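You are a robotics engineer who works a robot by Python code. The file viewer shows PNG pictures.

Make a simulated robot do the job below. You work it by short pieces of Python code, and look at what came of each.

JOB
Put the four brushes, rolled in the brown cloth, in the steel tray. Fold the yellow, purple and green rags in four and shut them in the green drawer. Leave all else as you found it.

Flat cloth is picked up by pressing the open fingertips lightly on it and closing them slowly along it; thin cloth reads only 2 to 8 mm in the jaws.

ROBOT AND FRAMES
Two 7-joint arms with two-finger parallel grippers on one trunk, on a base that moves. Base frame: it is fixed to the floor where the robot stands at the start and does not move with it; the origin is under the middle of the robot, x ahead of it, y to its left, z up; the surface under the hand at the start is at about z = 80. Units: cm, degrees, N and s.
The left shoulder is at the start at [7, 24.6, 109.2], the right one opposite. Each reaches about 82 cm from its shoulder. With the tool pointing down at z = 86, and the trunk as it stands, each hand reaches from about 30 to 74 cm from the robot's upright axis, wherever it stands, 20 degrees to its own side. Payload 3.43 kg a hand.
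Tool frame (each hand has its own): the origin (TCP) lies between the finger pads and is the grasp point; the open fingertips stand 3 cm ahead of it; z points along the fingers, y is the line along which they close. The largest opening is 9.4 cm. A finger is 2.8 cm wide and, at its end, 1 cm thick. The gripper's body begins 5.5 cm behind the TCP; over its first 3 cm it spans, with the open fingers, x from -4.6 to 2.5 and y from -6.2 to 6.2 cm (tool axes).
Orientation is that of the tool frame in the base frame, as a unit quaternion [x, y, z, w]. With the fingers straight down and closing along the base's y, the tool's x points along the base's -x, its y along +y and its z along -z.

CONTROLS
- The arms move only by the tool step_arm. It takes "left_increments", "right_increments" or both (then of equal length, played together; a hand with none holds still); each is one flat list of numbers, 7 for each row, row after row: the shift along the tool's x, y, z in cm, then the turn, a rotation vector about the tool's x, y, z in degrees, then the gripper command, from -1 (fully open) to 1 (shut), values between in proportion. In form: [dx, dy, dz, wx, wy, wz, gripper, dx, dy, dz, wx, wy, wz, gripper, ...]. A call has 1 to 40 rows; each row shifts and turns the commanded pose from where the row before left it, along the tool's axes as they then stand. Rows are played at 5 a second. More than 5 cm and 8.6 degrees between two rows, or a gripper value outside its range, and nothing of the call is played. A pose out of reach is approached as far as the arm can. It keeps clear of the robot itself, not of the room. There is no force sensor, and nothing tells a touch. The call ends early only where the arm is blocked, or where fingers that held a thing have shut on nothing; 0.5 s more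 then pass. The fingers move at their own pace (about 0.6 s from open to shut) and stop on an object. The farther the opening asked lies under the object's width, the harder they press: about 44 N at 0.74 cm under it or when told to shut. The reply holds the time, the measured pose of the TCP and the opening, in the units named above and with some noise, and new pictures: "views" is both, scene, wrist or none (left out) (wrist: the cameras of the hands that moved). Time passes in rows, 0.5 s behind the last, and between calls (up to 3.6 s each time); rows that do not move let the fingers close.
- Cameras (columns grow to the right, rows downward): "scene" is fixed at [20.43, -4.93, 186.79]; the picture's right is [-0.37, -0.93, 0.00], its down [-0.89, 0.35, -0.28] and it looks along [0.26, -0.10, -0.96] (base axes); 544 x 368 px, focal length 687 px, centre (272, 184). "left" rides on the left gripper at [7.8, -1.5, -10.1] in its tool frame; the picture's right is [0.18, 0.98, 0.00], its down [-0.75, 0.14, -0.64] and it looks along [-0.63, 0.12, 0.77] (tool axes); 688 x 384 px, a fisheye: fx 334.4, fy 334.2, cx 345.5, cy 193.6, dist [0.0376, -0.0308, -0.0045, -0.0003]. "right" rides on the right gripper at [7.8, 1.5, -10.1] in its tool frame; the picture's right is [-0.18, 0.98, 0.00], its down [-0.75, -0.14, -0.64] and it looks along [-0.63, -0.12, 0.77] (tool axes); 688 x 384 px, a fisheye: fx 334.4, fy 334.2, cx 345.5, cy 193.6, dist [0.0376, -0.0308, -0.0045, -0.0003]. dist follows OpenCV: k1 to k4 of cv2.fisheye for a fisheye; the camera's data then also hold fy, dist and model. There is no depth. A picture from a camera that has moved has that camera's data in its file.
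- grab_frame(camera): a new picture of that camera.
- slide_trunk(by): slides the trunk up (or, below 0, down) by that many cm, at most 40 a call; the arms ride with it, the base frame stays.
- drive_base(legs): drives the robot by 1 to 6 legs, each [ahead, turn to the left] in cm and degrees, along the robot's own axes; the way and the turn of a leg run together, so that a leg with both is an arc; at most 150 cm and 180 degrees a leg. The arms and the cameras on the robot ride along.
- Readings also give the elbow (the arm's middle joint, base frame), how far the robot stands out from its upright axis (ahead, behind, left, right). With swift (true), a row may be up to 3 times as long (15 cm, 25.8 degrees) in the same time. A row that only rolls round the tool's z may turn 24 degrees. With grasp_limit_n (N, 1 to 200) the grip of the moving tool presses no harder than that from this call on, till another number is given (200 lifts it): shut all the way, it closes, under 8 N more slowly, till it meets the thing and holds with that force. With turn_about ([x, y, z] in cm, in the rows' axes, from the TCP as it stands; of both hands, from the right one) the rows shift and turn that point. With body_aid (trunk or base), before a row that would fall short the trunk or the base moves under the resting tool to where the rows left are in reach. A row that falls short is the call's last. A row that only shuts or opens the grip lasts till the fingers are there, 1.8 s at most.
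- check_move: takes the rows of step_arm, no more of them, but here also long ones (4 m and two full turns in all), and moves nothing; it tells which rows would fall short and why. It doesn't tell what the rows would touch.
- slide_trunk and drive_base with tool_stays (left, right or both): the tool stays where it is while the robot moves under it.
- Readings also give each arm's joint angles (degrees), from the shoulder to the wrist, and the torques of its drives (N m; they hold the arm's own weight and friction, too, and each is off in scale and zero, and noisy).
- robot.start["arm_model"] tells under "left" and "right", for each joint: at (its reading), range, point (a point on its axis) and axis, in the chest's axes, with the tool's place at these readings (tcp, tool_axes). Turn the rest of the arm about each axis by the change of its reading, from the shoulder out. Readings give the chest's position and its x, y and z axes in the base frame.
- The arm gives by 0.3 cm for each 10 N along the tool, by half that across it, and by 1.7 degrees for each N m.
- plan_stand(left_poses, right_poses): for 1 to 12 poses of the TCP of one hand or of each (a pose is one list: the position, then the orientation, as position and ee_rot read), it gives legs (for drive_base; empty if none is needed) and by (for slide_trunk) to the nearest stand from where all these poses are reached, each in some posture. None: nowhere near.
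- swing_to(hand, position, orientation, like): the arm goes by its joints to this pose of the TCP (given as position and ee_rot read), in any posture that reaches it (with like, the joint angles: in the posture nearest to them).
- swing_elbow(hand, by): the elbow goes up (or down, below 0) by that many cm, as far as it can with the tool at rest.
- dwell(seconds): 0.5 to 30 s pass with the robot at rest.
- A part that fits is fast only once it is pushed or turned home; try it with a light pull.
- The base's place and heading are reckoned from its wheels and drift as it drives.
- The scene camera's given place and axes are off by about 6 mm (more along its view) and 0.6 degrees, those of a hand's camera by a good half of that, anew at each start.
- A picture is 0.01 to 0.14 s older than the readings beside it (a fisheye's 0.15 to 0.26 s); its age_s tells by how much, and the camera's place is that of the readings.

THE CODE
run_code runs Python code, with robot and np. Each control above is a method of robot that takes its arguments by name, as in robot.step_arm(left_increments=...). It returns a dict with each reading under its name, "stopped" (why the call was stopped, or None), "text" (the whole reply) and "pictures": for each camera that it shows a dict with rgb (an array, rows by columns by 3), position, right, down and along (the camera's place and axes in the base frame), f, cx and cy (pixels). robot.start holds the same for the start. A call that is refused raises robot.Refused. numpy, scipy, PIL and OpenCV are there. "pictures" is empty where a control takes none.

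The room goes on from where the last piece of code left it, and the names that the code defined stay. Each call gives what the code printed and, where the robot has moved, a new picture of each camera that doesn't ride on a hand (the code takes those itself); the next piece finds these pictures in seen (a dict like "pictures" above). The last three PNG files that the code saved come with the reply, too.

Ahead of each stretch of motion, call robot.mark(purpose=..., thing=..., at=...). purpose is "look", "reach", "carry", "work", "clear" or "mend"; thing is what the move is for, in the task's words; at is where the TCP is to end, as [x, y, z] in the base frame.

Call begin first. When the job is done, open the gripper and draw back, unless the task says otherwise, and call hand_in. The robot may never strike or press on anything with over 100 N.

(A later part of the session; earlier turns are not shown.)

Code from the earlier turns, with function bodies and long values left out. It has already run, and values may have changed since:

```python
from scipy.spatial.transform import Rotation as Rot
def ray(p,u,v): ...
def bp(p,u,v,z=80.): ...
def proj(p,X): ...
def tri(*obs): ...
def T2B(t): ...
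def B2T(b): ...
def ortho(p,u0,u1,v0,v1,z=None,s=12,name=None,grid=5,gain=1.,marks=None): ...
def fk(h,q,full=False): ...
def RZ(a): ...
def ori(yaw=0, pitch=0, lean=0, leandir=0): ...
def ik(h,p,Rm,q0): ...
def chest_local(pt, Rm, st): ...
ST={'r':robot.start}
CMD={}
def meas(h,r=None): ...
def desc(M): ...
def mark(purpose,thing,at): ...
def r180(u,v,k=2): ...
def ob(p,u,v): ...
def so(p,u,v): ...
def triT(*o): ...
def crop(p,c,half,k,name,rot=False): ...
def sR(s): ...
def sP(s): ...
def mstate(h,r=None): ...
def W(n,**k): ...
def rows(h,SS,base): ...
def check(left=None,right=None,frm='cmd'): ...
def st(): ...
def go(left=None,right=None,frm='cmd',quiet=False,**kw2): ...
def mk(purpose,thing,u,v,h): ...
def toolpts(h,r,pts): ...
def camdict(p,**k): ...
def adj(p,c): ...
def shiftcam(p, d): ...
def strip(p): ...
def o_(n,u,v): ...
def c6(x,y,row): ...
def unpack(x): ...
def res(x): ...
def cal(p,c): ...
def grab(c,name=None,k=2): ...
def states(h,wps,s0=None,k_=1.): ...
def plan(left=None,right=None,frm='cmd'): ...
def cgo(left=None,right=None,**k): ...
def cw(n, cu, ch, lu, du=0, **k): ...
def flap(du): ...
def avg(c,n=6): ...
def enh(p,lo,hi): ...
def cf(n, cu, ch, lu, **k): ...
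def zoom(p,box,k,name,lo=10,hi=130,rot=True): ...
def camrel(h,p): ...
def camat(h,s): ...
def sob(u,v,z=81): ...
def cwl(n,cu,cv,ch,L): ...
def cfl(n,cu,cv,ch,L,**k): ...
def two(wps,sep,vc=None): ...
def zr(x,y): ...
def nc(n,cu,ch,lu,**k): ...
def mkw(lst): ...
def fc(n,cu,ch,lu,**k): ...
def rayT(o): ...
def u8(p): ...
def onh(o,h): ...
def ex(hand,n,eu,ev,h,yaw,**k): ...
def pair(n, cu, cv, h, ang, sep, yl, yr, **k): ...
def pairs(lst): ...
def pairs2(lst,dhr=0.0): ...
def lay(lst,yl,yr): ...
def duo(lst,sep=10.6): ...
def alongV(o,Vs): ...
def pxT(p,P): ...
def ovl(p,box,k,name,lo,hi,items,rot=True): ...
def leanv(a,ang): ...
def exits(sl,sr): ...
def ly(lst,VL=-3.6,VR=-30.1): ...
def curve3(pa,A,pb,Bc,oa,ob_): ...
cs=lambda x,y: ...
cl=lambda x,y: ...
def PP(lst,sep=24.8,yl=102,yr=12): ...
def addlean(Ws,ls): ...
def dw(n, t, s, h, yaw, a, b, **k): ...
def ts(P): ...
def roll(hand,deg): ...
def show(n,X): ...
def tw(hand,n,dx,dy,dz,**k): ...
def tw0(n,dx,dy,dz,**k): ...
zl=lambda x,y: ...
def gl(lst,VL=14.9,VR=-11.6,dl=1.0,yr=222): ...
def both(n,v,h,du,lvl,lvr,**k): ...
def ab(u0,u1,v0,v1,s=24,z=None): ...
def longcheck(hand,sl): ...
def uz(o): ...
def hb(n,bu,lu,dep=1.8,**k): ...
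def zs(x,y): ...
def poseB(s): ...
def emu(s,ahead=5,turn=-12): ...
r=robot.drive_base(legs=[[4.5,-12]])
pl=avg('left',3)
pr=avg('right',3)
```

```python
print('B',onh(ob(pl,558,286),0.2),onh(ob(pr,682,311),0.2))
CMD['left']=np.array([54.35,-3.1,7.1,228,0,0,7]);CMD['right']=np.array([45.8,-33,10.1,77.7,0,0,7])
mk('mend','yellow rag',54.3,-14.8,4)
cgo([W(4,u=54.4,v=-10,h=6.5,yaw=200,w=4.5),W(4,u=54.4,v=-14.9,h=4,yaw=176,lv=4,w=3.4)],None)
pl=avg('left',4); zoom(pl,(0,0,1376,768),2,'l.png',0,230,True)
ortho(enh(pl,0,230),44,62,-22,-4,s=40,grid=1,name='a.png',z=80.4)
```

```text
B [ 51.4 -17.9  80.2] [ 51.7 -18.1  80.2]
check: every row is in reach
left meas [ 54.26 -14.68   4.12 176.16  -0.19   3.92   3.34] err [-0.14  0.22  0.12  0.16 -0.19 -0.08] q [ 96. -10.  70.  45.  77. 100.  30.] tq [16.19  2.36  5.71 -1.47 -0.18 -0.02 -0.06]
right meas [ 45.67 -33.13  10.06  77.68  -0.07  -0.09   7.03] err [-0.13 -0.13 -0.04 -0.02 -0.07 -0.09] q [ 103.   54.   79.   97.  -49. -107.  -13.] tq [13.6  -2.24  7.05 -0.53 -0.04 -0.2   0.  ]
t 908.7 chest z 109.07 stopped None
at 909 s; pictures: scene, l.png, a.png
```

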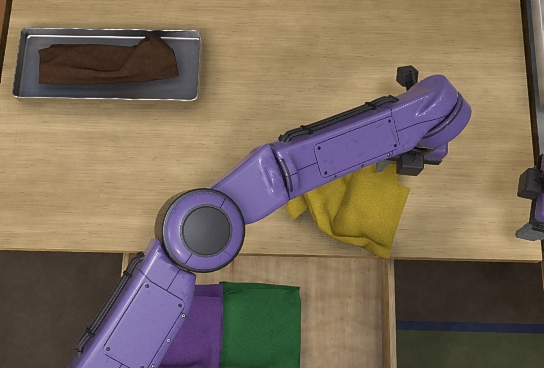

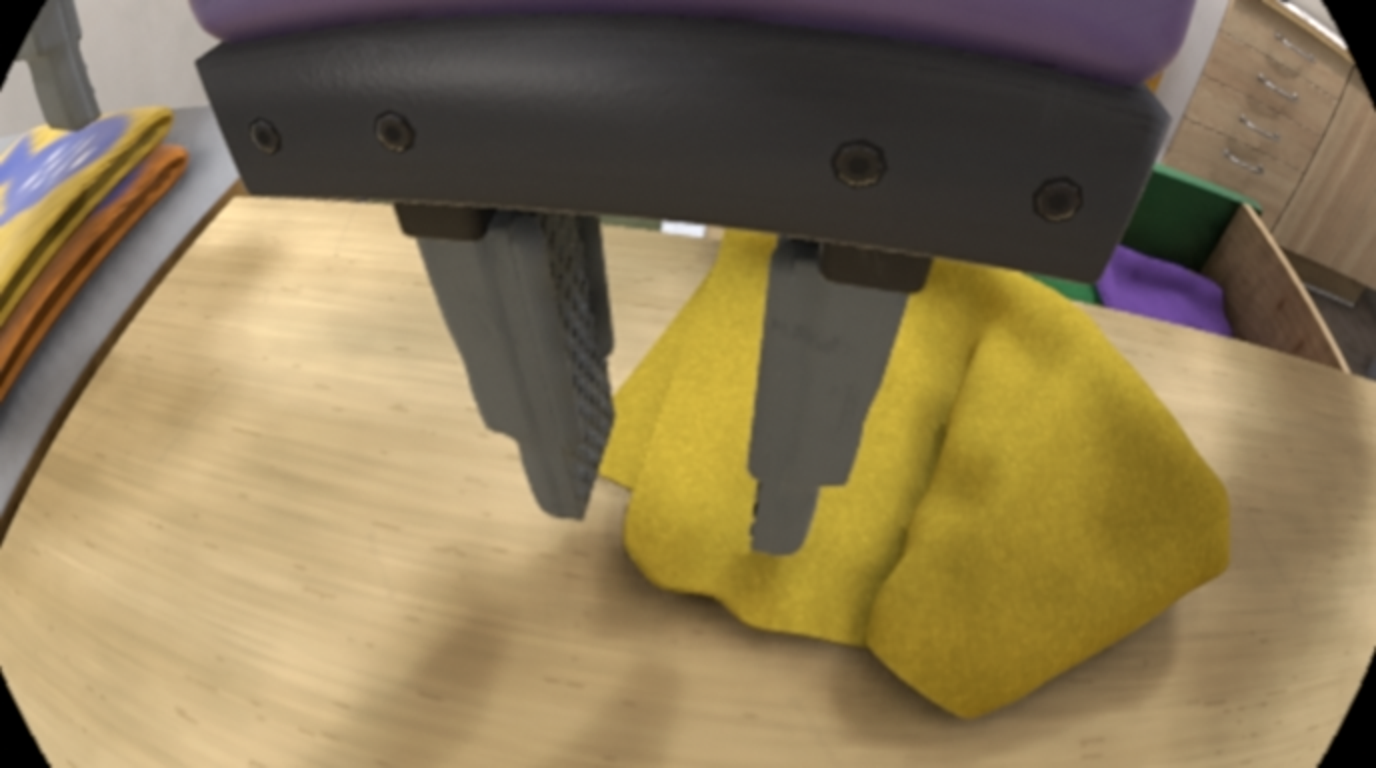

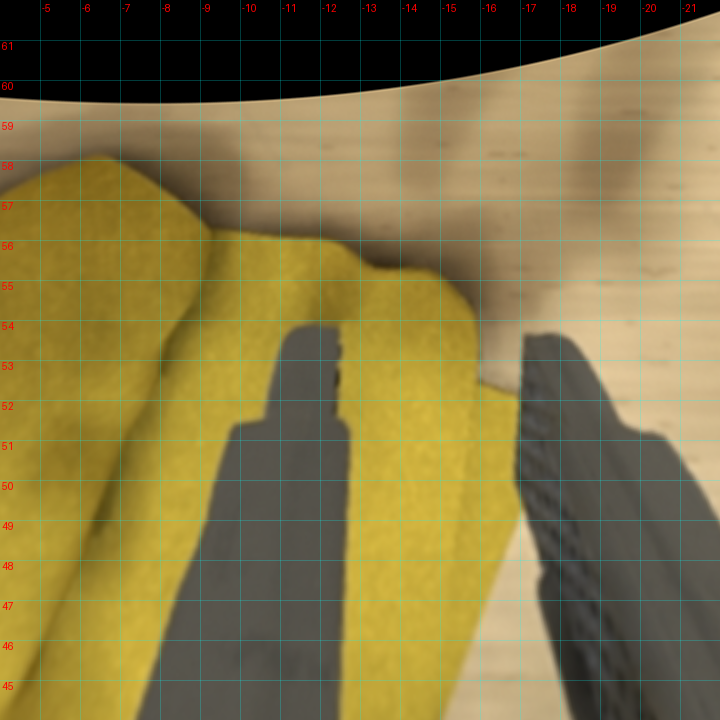

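```python
mk('mend','yellow rag',54.6,-13.8,0)
cgo([W(4,u=54.65,v=-15.15,h=0.0,w=3.3),W(1),W(6,u=54.75,v=-13.8,h=-0.1,w=0),W(2)],None,grasp_limit_n=20)
pl=grab('left','l0.png')
cgo([W(5,u=53,v=-12,h=5,lv=0,yaw=185)],None)
pl=avg('left',2); zoom(pl,(0,0,1376,768),2,'l.png',0,230,True)
```

```text
check: every row is in reach
left meas [ 54.43 -13.66   0.35 176.02  -0.18   3.92   0.34] err [-0.32  0.14  0.45  0.02 -0.18 -0.08] q [93. -8. 69. 46. 76. 96. 32.] tq [12.82  2.5   4.06 -1.31 -0.39 -0.12 -0.04]
right meas [ 45.54 -33.12  10.12  77.68   0.09  -0.07   7.03] err [-0.26 -0.12  0.02 -0.02  0.09 -0.07] q [ 103.   54.   79.   97.  -49. -107.  -13.] tq [13.22 -2.19  6.91 -0.35 -0.06 -0.23 -0.01]
t 911.4 chest z 109.08 stopped None
check: every row is in reach
left meas [ 52.78 -11.77   5.06 185.04   0.08  -0.33   0.2 ] err [-0.22  0.23  0.06  0.04  0.08 -0.33] q [99.  4. 74. 66. 76. 95. 48.] tq [16.02  2.19  7.72 -1.01 -0.09  0.05  0.04]
right meas [ 45.66 -33.13  10.06  77.68  -0.07  -0.09   7.03] err [-0.14 -0.13 -0.04 -0.02 -0.07 -0.09] q [ 103.   54.   79.   97.  -49. -107.  -13.] tq [13.75 -2.18  6.8  -0.35 -0.05 -0.24 -0.02]
t 913.0 chest z 109.06 stopped None
at 913 s; pictures: scene, l0.png, l.png
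```

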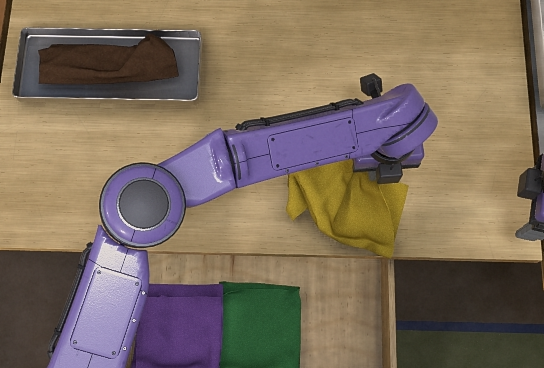

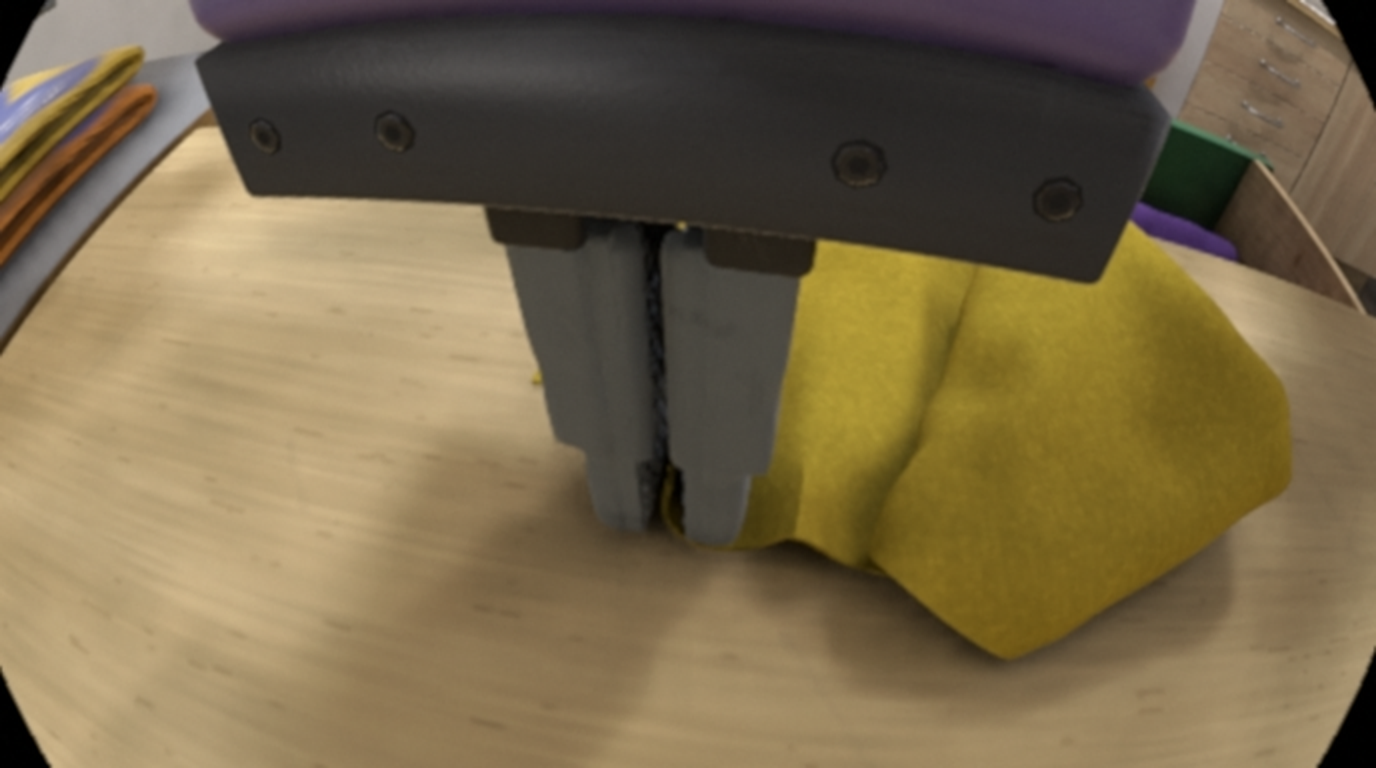

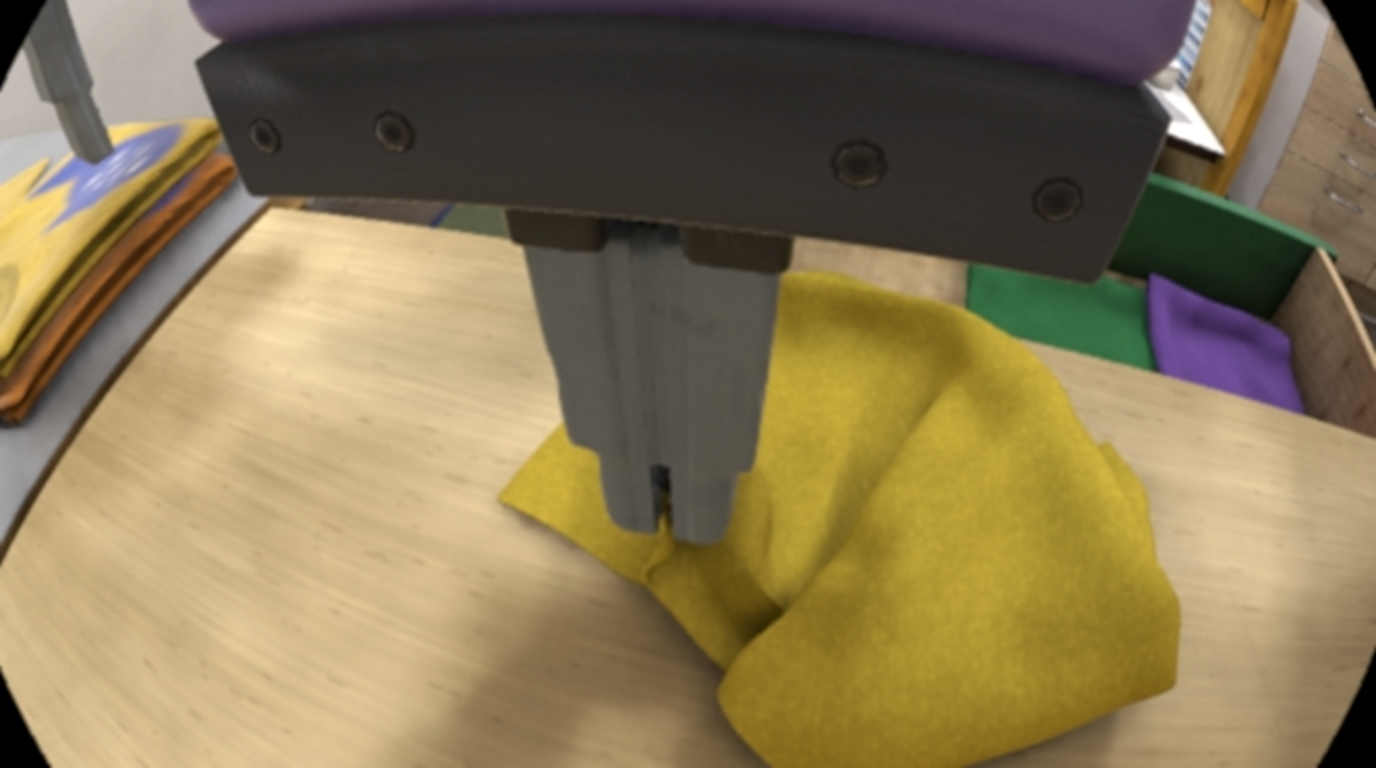

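```python
mk('mend','yellow rag',50.5,-16.7,3.5)
L=[W(5,u=50,v=-6,h=8.5,yaw=222),W(6,u=46.5,v=-2,h=9,yaw=262,lv=-4)]
R=[W(6,u=47.5,v=-27,h=8,yaw=122,w=4),W(6,u=50.6,v=-16.7,h=3.5,yaw=161,**leanv(4,71),w=3.2)]
cgo(L,R)
pr=avg('right',2); zoom(pr,(0,0,1376,768),2,'r.png',0,255,True)
ortho(enh(pr,0,255),42,60,-24,-6,s=40,grid=1,name='a.png',z=80.2)
```

```text
check: every row is in reach
left meas [ 46.22  -1.82   9.05 262.25  -0.09  -4.26   0.2 ] err [-0.28  0.18  0.05  0.25 -0.09 -0.26] q [101.  32.  81. 104.  70.  97. 136.] tq [12.85  0.14  8.52 -0.91 -0.19 -0.13  0.04]
right meas [ 50.47 -16.79   3.46 161.03   1.38   3.49   3.22] err [-0.13 -0.09 -0.04  0.03  0.07 -0.3 ] q [  85.   31.   91.   88.  -61. -102.  -84.] tq [15.57 -0.62  7.03  1.1  -0.04 -0.15 -0.02]
t 916.8 chest z 108.9 stopped None
at 917 s; pictures: scene, r.png, a.png
```

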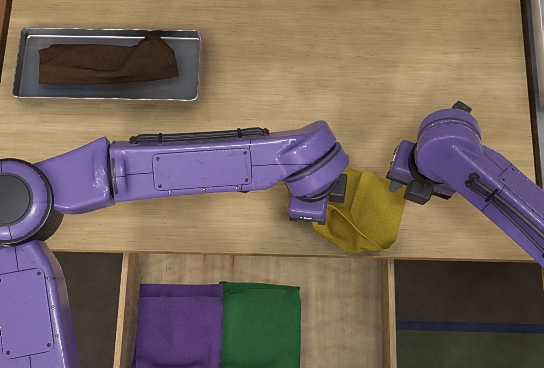

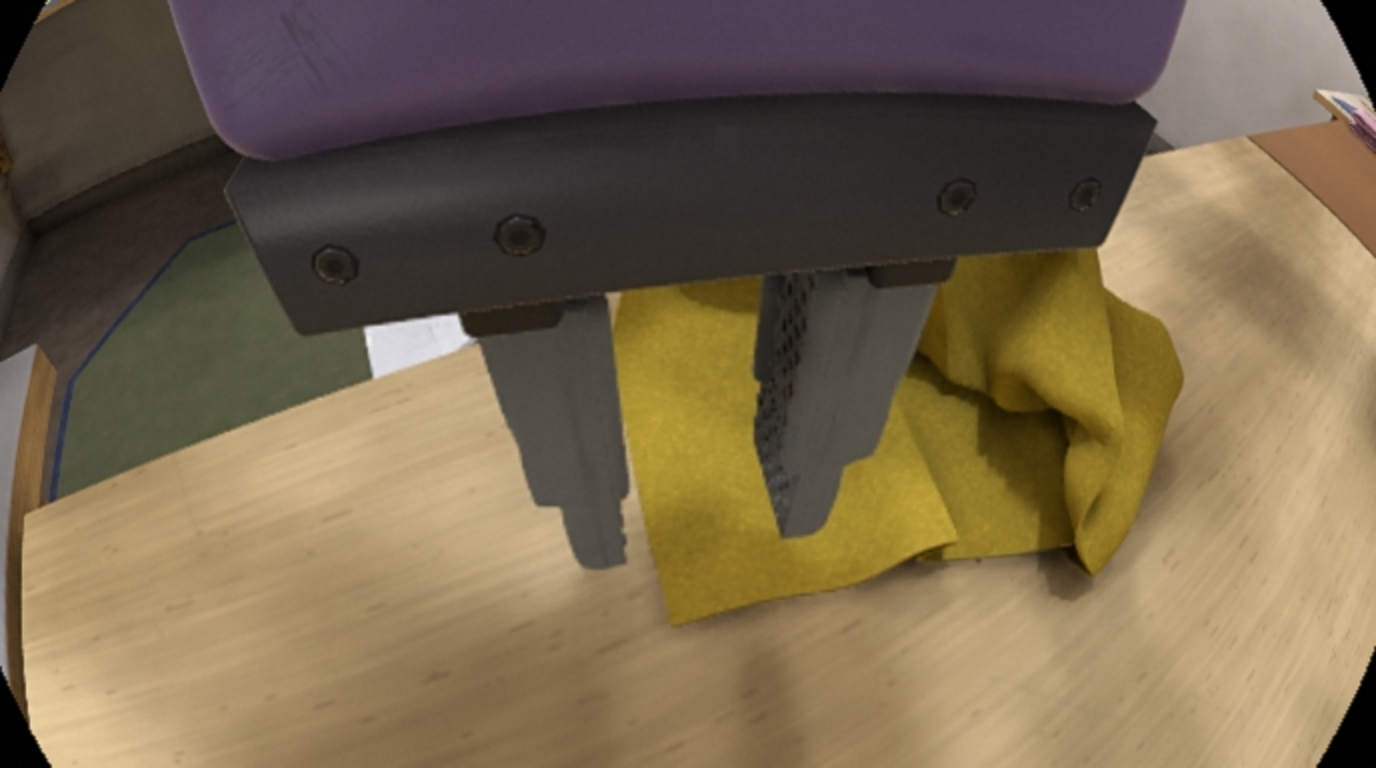

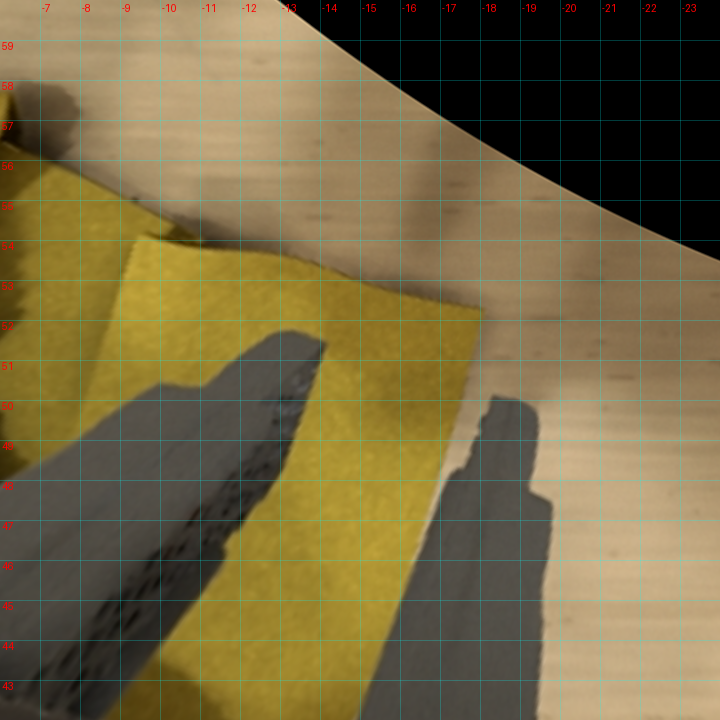

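```python
n_=np.array([np.cos(np.radians(75)),np.sin(np.radians(75))]); p0=np.array([51.25,-16.8]); p1=p0+1.35*n_
mk('mend','yellow rag',p1[0],p1[1],0)
cgo(None,[W(4,u=p0[0],v=p0[1],h=-0.02,yaw=164,**leanv(3,75)),W(1),W(6,u=p1[0],v=p1[1],h=-0.12,w=0),W(2)],grasp_limit_n=20)
pr=grab('right','r0.png')
cgo(None,[W(4,u=51,v=-15.3,h=4,lu=0,lv=0,yaw=158)])
pr=avg('right',2); zoom(pr,(0,0,1376,768),2,'r.png',0,255,True)
```

```text
check: every row is in reach
left meas [ 46.17  -1.83   9.09 262.15  -0.1   -4.26   0.2 ] err [-0.33  0.17  0.09  0.15 -0.1  -0.26] q [101.  31.  81. 104.  70.  97. 136.] tq [13.02  0.74  8.67 -0.68 -0.19 -0.07  0.02]
right meas [ 51.48 -15.64   0.03 164.22   0.75   2.69   0.23] err [-0.12 -0.14  0.15  0.22 -0.02 -0.21] q [  81.   26.   91.   83.  -65. -100.  -89.] tq [13.25 -1.96  4.98  1.22  0.14 -0.01 -0.01]
t 920.0 chest z 109.12 stopped None
check: every row is in reach
left meas [ 46.27  -1.86   9.08 262.25  -0.09  -4.26   0.2 ] err [-0.23  0.14  0.08  0.25 -0.09 -0.26] q [101.  31.  81. 104.  70.  97. 136.] tq [13.53  0.4   8.59 -0.67 -0.17 -0.07 -0.01]
right meas [ 50.87 -15.47   3.94 158.09   0.    -0.23   0.23] err [-0.13 -0.17 -0.06  0.09  0.   -0.23] q [  87.   26.   89.   85.  -59. -106.  -77.] tq [16.05 -1.18  6.45  1.1  -0.07 -0.31  0.02]
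t 921.4 chest z 109.06 stopped None
at 921 s; pictures: scene, r0.png, r.png
```

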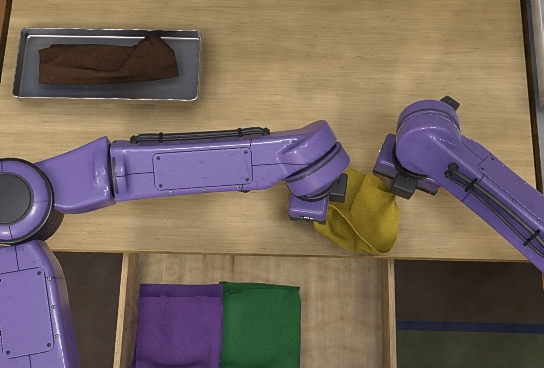

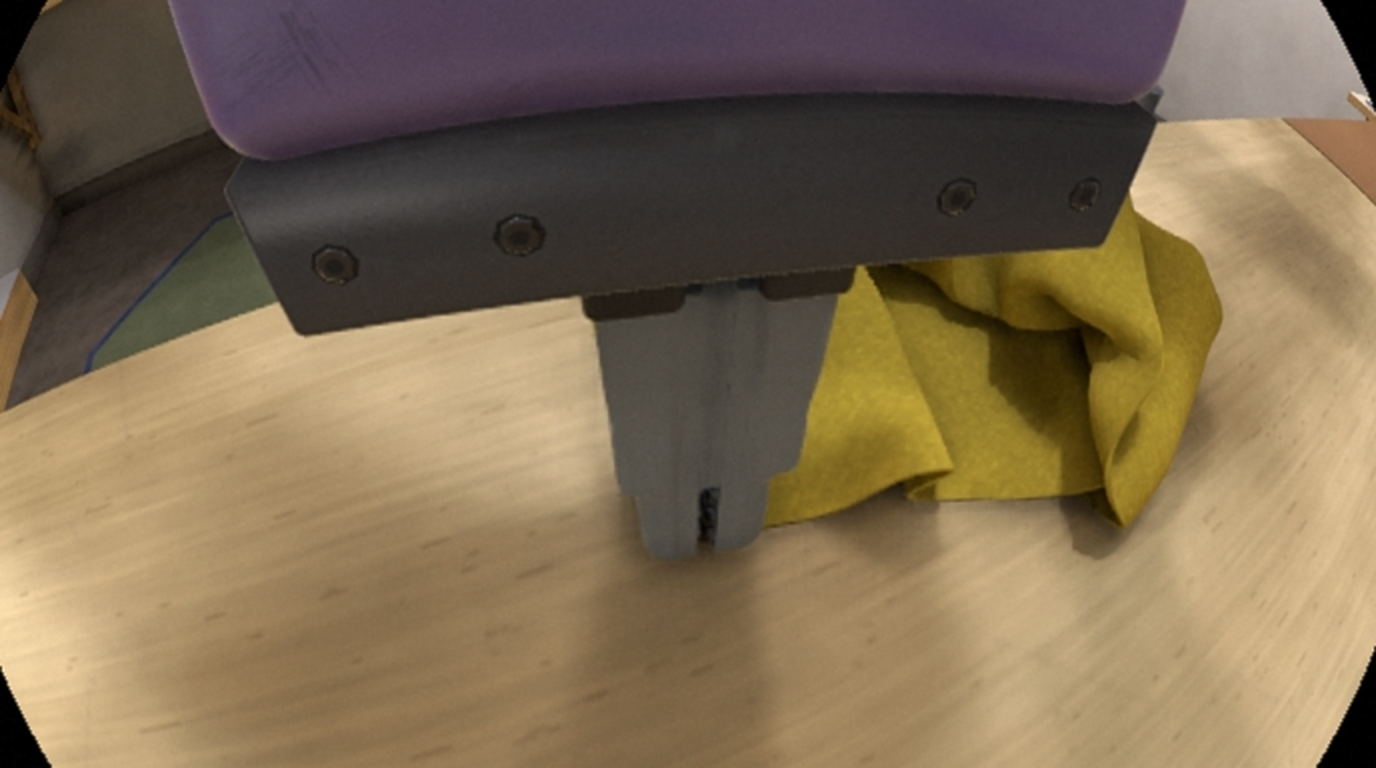

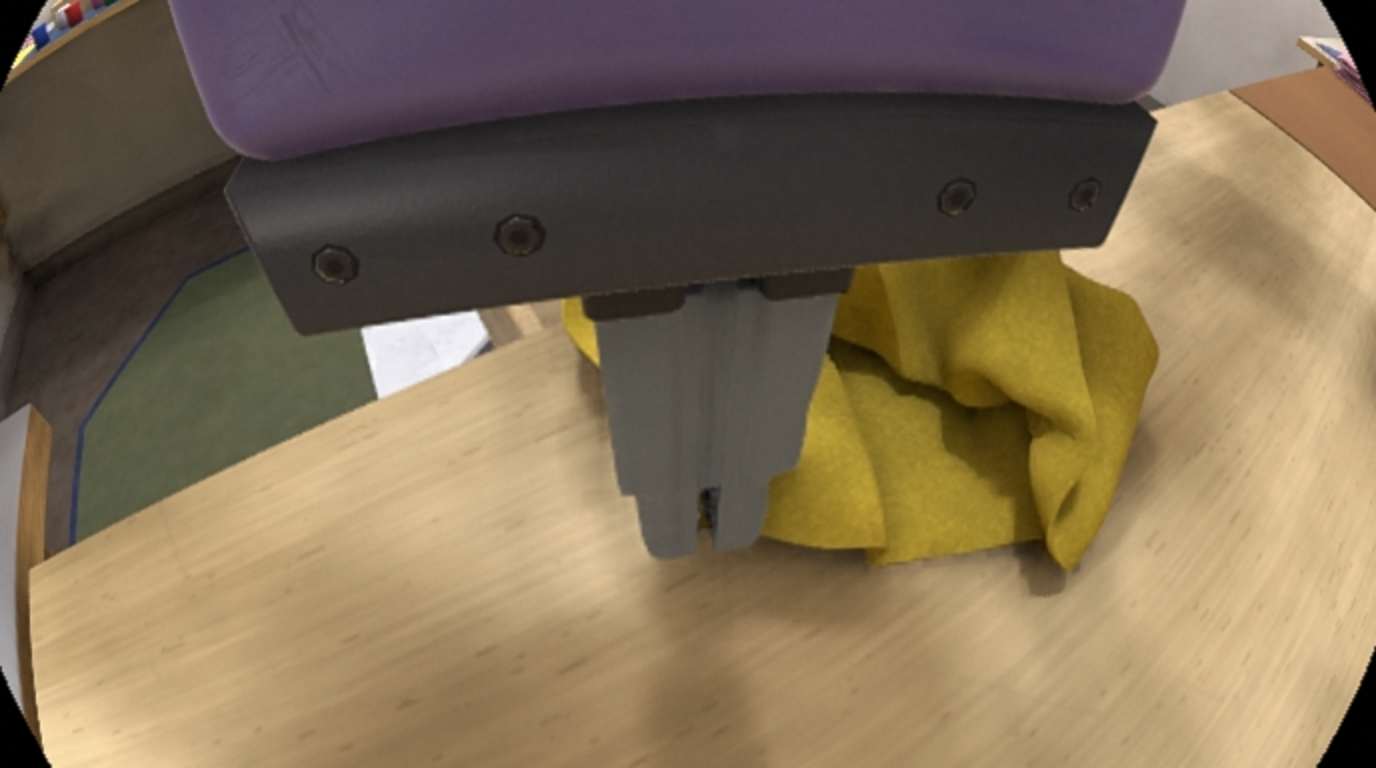

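```python
mk('mend','yellow rag',50,1,31)
L=[W(6,u=48,v=6,h=16,yaw=268,lv=-3),W(7,u=50,v=14.3,h=31,yaw=270,lv=0),W(2)]
R=[W(6,u=50,v=-14,h=15,yaw=115),W(7,u=50,v=-11.8,h=31,yaw=90),W(2)]
cgo(L,R)
pl=avg('left',2); zoom(pl,(0,0,1376,768),2,'l.png',0,230,True)
pr=avg('right',2); zoom(pr,(0,0,1376,768),2,'r.png',0,255,True)
```

```text
check: every row is in reach
left meas [ 49.75  14.52  31.01 270.17  -0.06  -0.1    0.2 ] err [-0.25  0.22  0.01  0.17 -0.06 -0.1 ] q [133.  47.  75.  96.  72. 132. 103.] tq [11.53 -3.81  7.2  -2.22 -0.29  0.05 -0.03]
right meas [ 49.87 -11.84  30.93  90.08  -0.09  -0.35   0.2 ] err [-0.13 -0.04 -0.07  0.08 -0.09 -0.35] q [ 125.   14.   79.   67.  -13. -126.   -4.] tq [14.4   0.71  5.   -3.2   0.03 -0.29  0.04]
t 924.7 chest z 109.06 stopped None
at 926 s; pictures: scene, l.png, r.png
```

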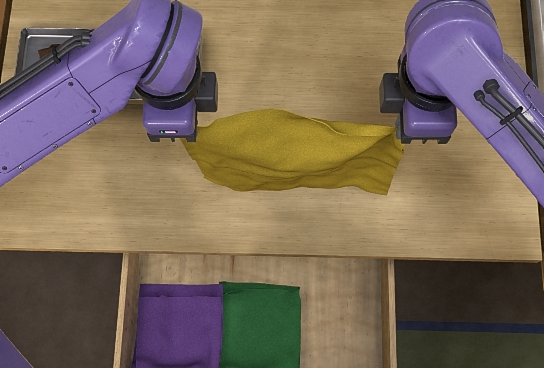

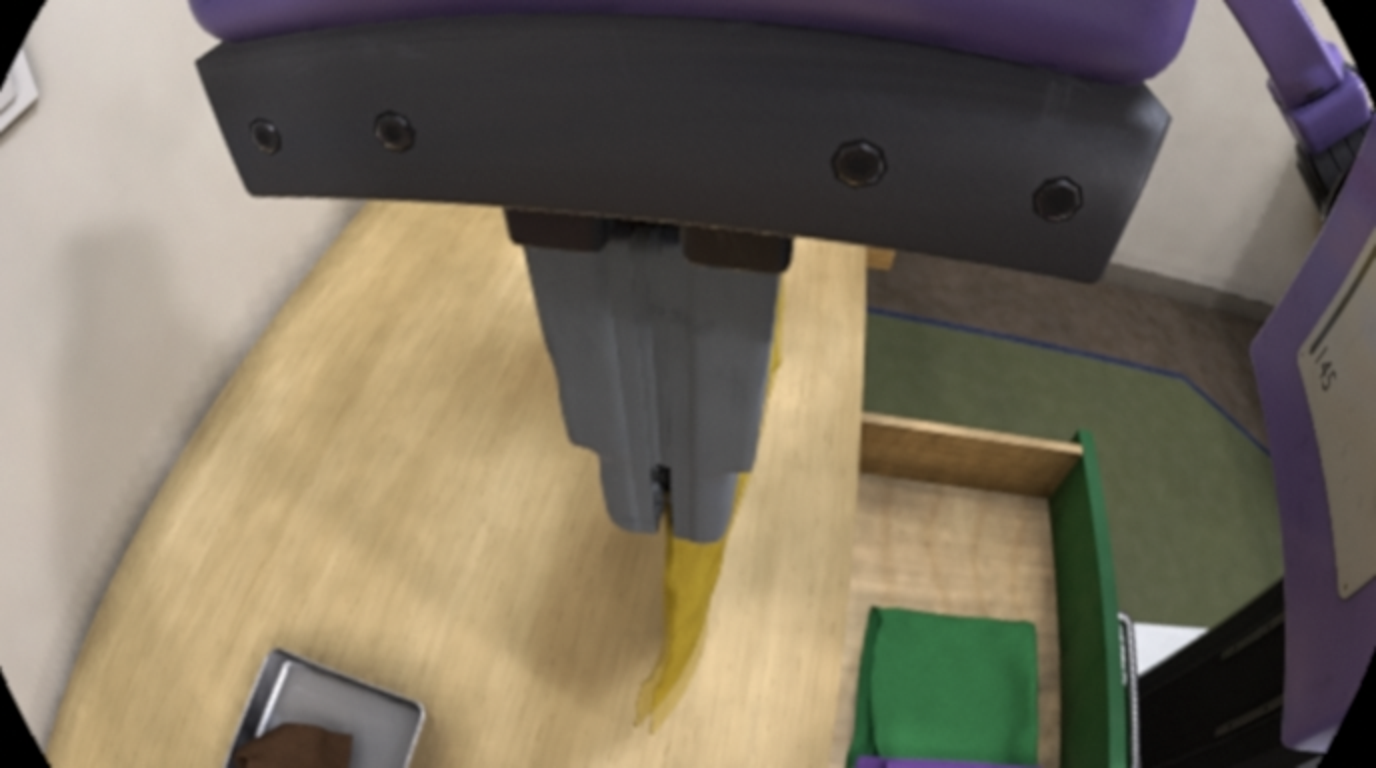

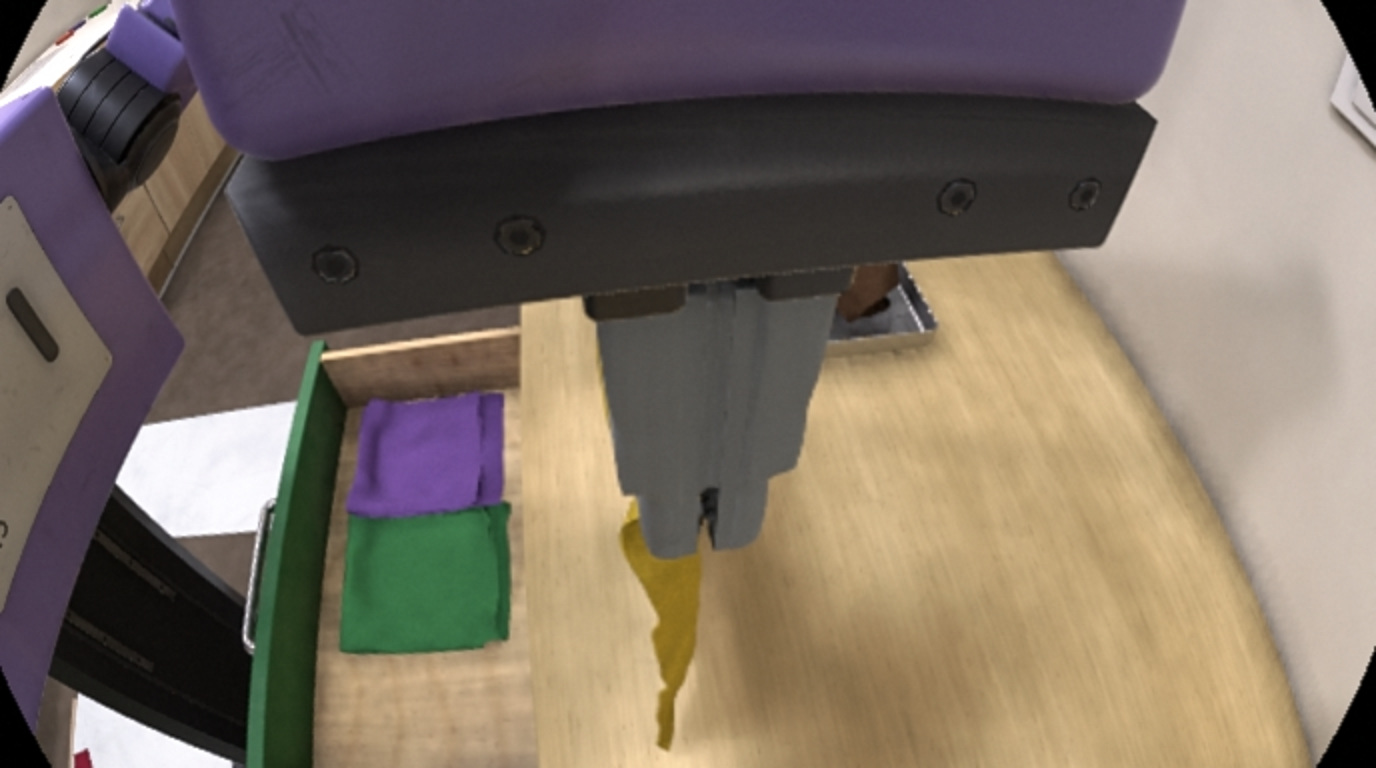

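```python
ps=avg('scene',6); zoom(ps,(330,190,850,420),5,'z.png',0,220,False)
pl=avg('left',4); pr=avg('right',4)
zoom(pl,(560,500,800,768),6,'z2.png',0,230,True)
zoom(pr,(560,480,800,768),6,'z3.png',0,255,True)
print(alongV(ob(pl,645,728),[16,15,14]),alongV(ob(pr,665,748),[-13.5,-12.5,-11.5]))
print(triT(ob(pr,665,748),so(ps,776,388)))
```

```text
[array([51.3, 16. , 87.9]), array([51.9, 15. , 82.1]), array([52.4, 14. , 76.2])] [array([ 48.5, -13.5,  84.8]), array([ 48.6, -12.5,  78.1]), array([ 48.6, -11.5,  71.4])]
(array([ 48.79, -13.52,  86.39]), [0.33, 0.33])
at 927 s; pictures: z.png, z2.png, z3.png
```

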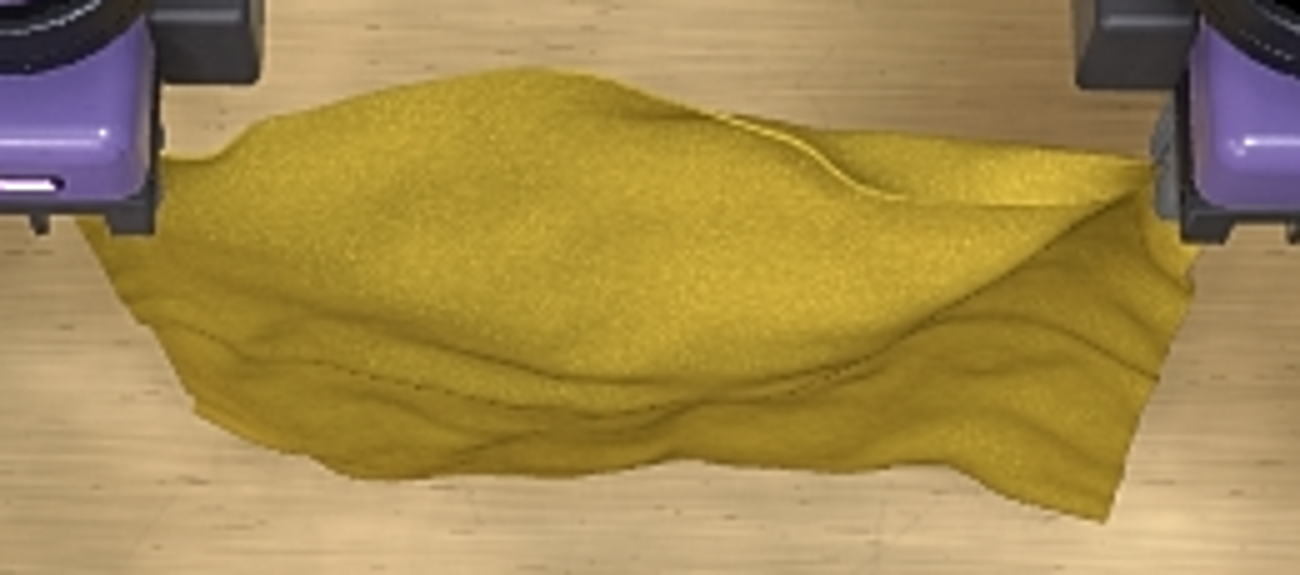

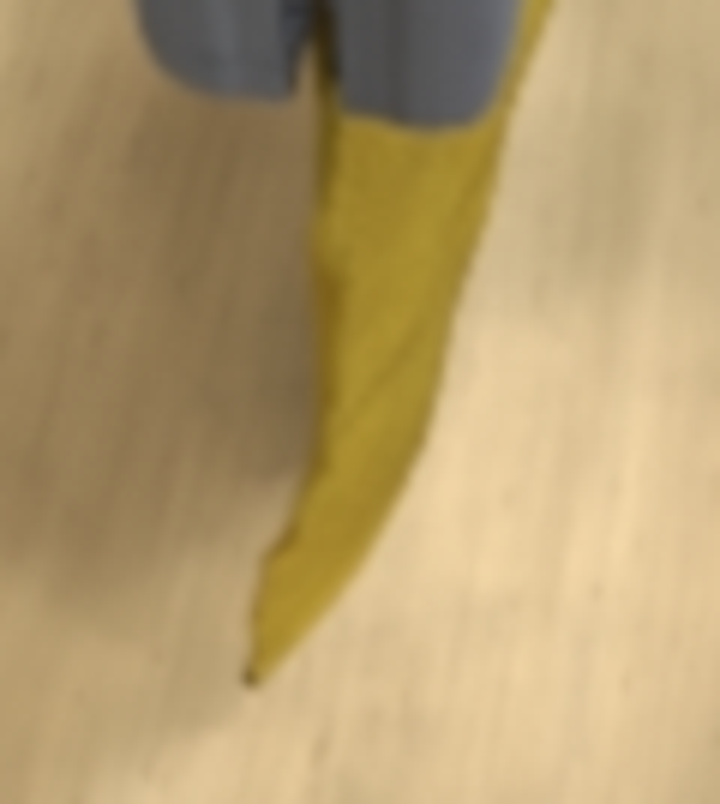

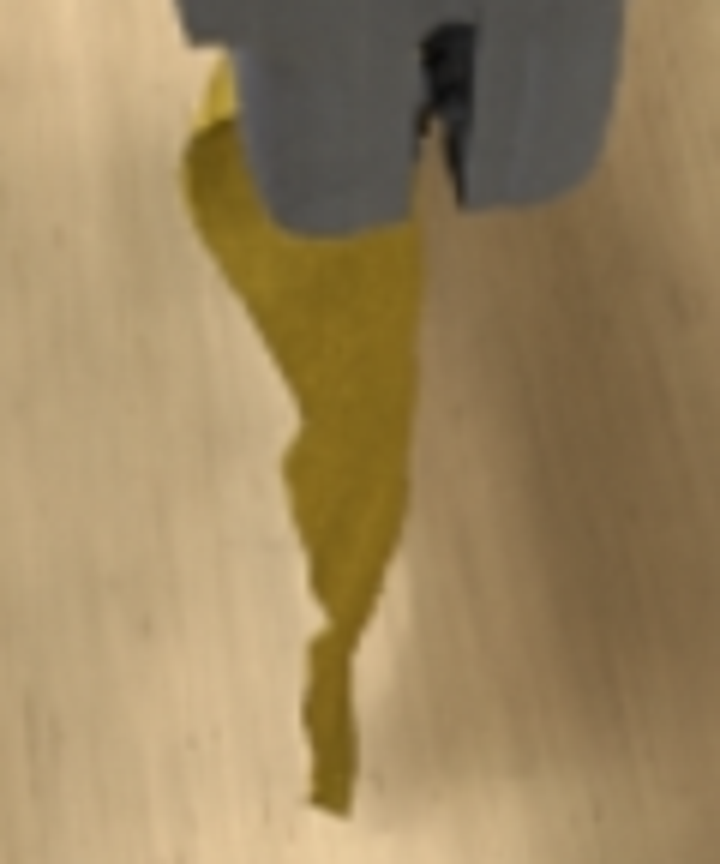

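```python
mk('mend','yellow rag',60,1,12)
def hp(lst,vl=14.9,vr=-12.4):
    return [W(n,u=u+0.1,v=vl,h=h) for n,u,h in lst],[W(n,u=u,v=vr,h=h) for n,u,h in lst]
L,R=hp([(6,38,30),(4,36.3,24),(5,46,19),(4,54,15),(4,60,12.5)])
cgo(L,R)
pl=avg('left',2); zoom(pl,(0,0,1376,768),2,'l.png',0,230,True)
pr=avg('right',2); zoom(pr,(0,0,1376,768),2,'r.png',0,255,True)
ps=avg('scene',4); ortho(enh(ps,0,230),34,66,-20,22,s=24,grid=2,name='a.png',z=80.2)
```

```text
check: every row is in reach
left meas [ 59.77  15.19  12.55 270.08  -0.32  -0.06   0.2 ] err [-0.33  0.29  0.05  0.08 -0.32 -0.06] q [110.  45.  72.  86.  71. 105. 108.] tq [13.88 -2.25  8.34 -1.31 -0.29 -0.09  0.02]
right meas [ 59.88 -12.46  12.42  90.08  -0.03  -0.25   0.22] err [-0.12 -0.06 -0.08  0.08 -0.03 -0.25] q [ 102.    2.   76.   46.  -38. -108.  -26.] tq [17.69 -0.07  3.85 -1.96 -0.18 -0.14 -0.04]
t 932.3 chest z 109.05 stopped None
at 933 s; pictures: scene, l.png, r.png, a.png
```

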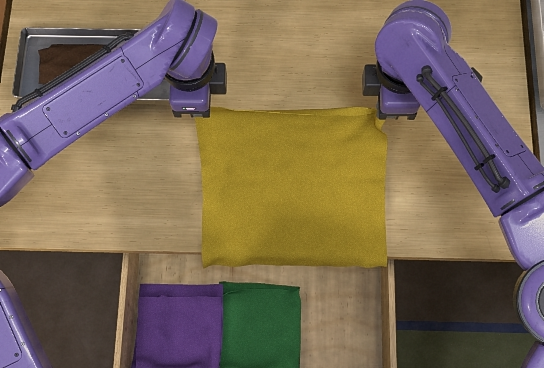

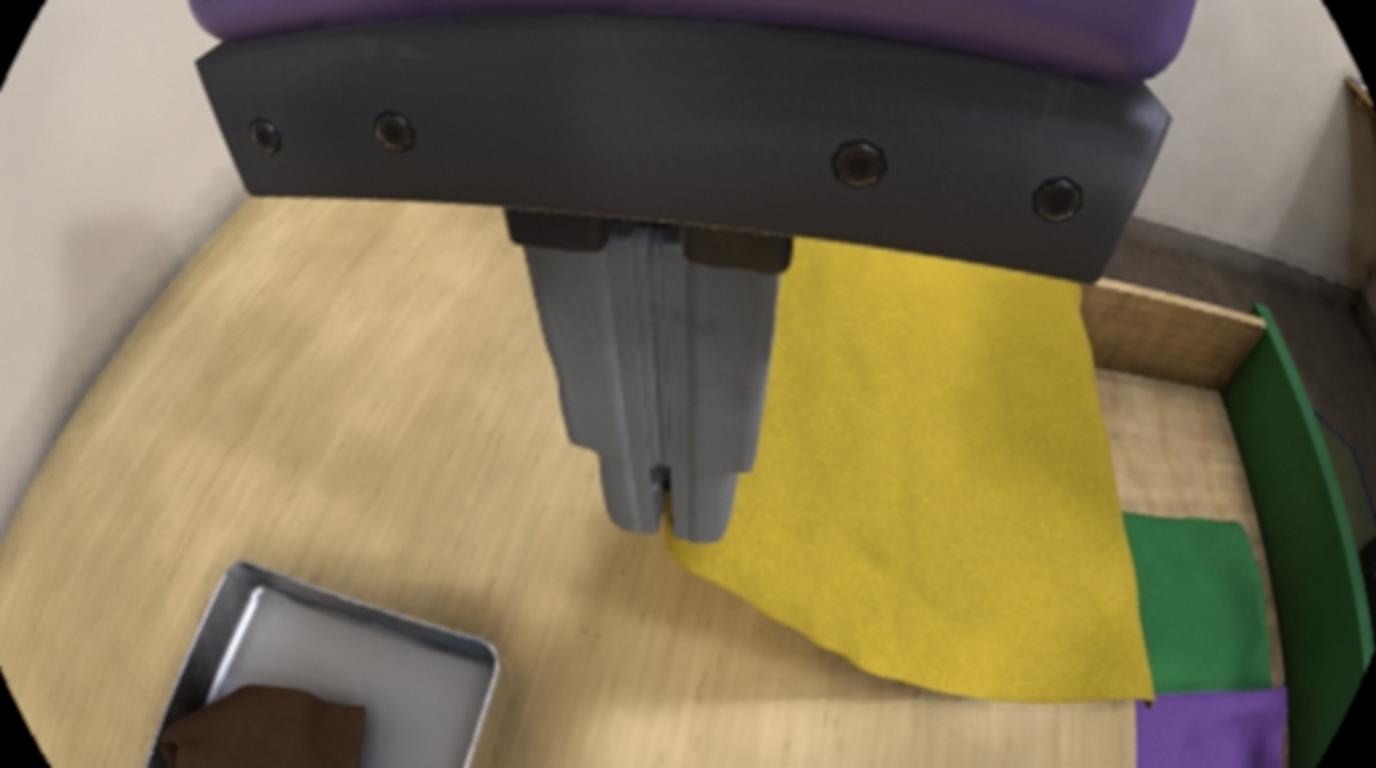

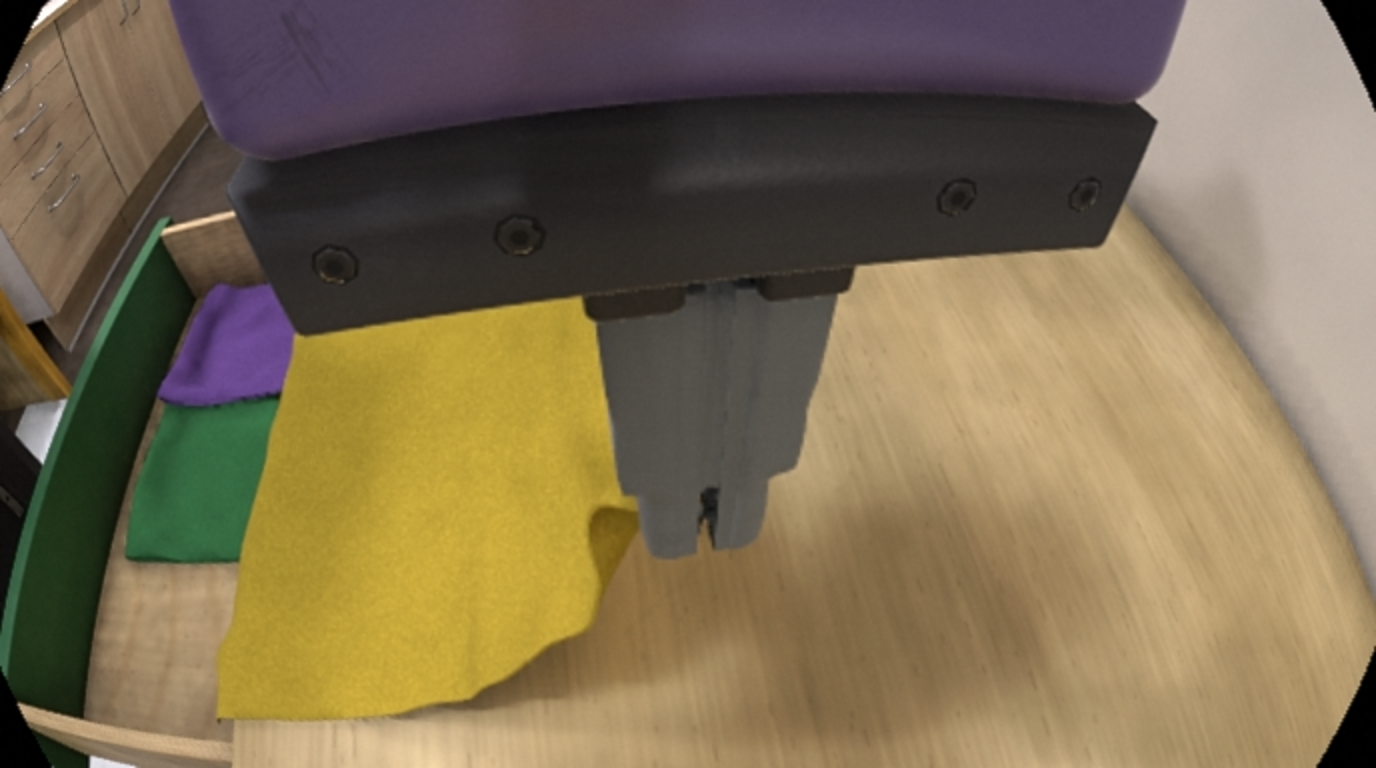

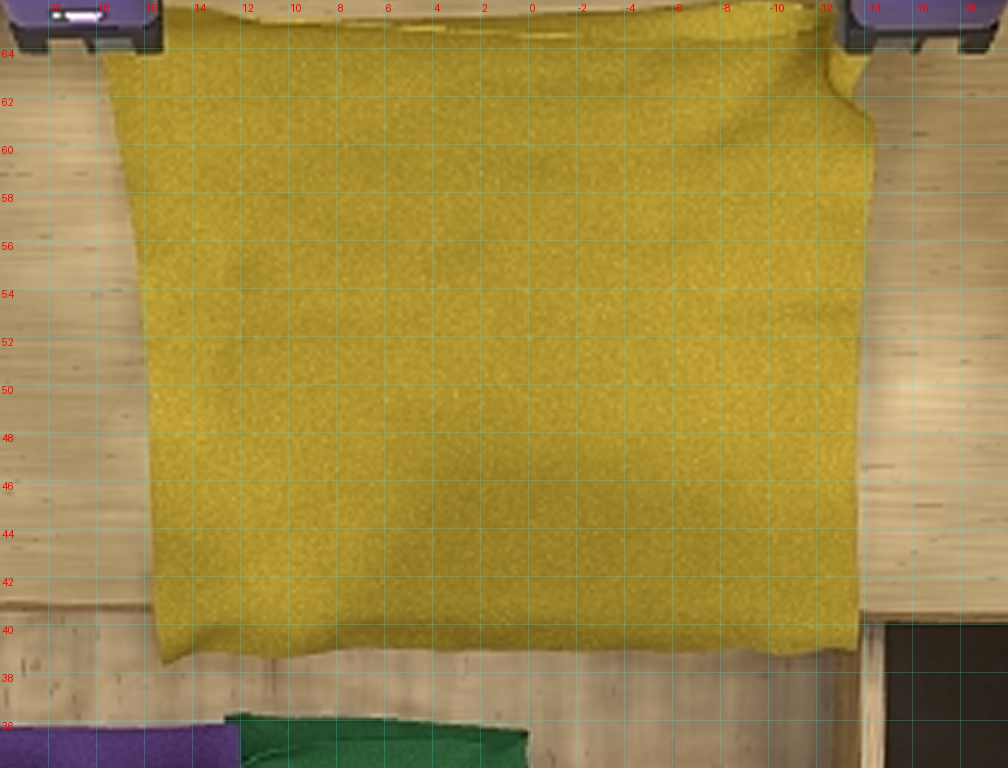

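```python
mk('work','yellow rag',47,1,6)
L=[W(5,u=64.3,h=12.5,lu=11),W(4,u=57.5,h=12.3,lu=4),W(4,u=50.5,h=9,lu=0),W(3,u=47,h=6)]
R=[W(5,u=64.1,h=12.5,lu=11),W(4,u=57.3,h=12.3,lu=4),W(4,u=50.3,h=9,lu=0),W(3,u=46.8,h=6)]
cgo(L,R)
pl=avg('left',2); zoom(pl,(0,0,1376,768),2,'l.png',0,230,True)
pr=avg('right',2); zoom(pr,(0,0,1376,768),2,'r.png',0,255,True)
ps=avg('scene',4); ortho(enh(ps,0,230),34,66,-20,22,s=24,grid=2,name='a.png',z=80.2)
```

```text
check: every row is in reach
left meas [ 46.73  15.05   6.06 269.92  -0.03  -0.25   0.2 ] err [-0.27  0.15  0.06 -0.08 -0.03 -0.25] q [107.  60.  70. 120.  65.  97. 131.] tq [10.3  -1.12  7.83 -0.28 -0.05  0.    0.  ]
right meas [ 46.61 -12.52   5.95  90.08   0.     0.     0.2 ] err [-0.19 -0.12 -0.05  0.08  0.    0.  ] q [105.  25.  71.  96. -51. -92.  -8.] tq [14.23 -0.63  6.37 -1.42 -0.08 -0.13 -0.05]
t 936.7 chest z 109.06 stopped None
at 937 s; pictures: scene, l.png, r.png, a.png
```

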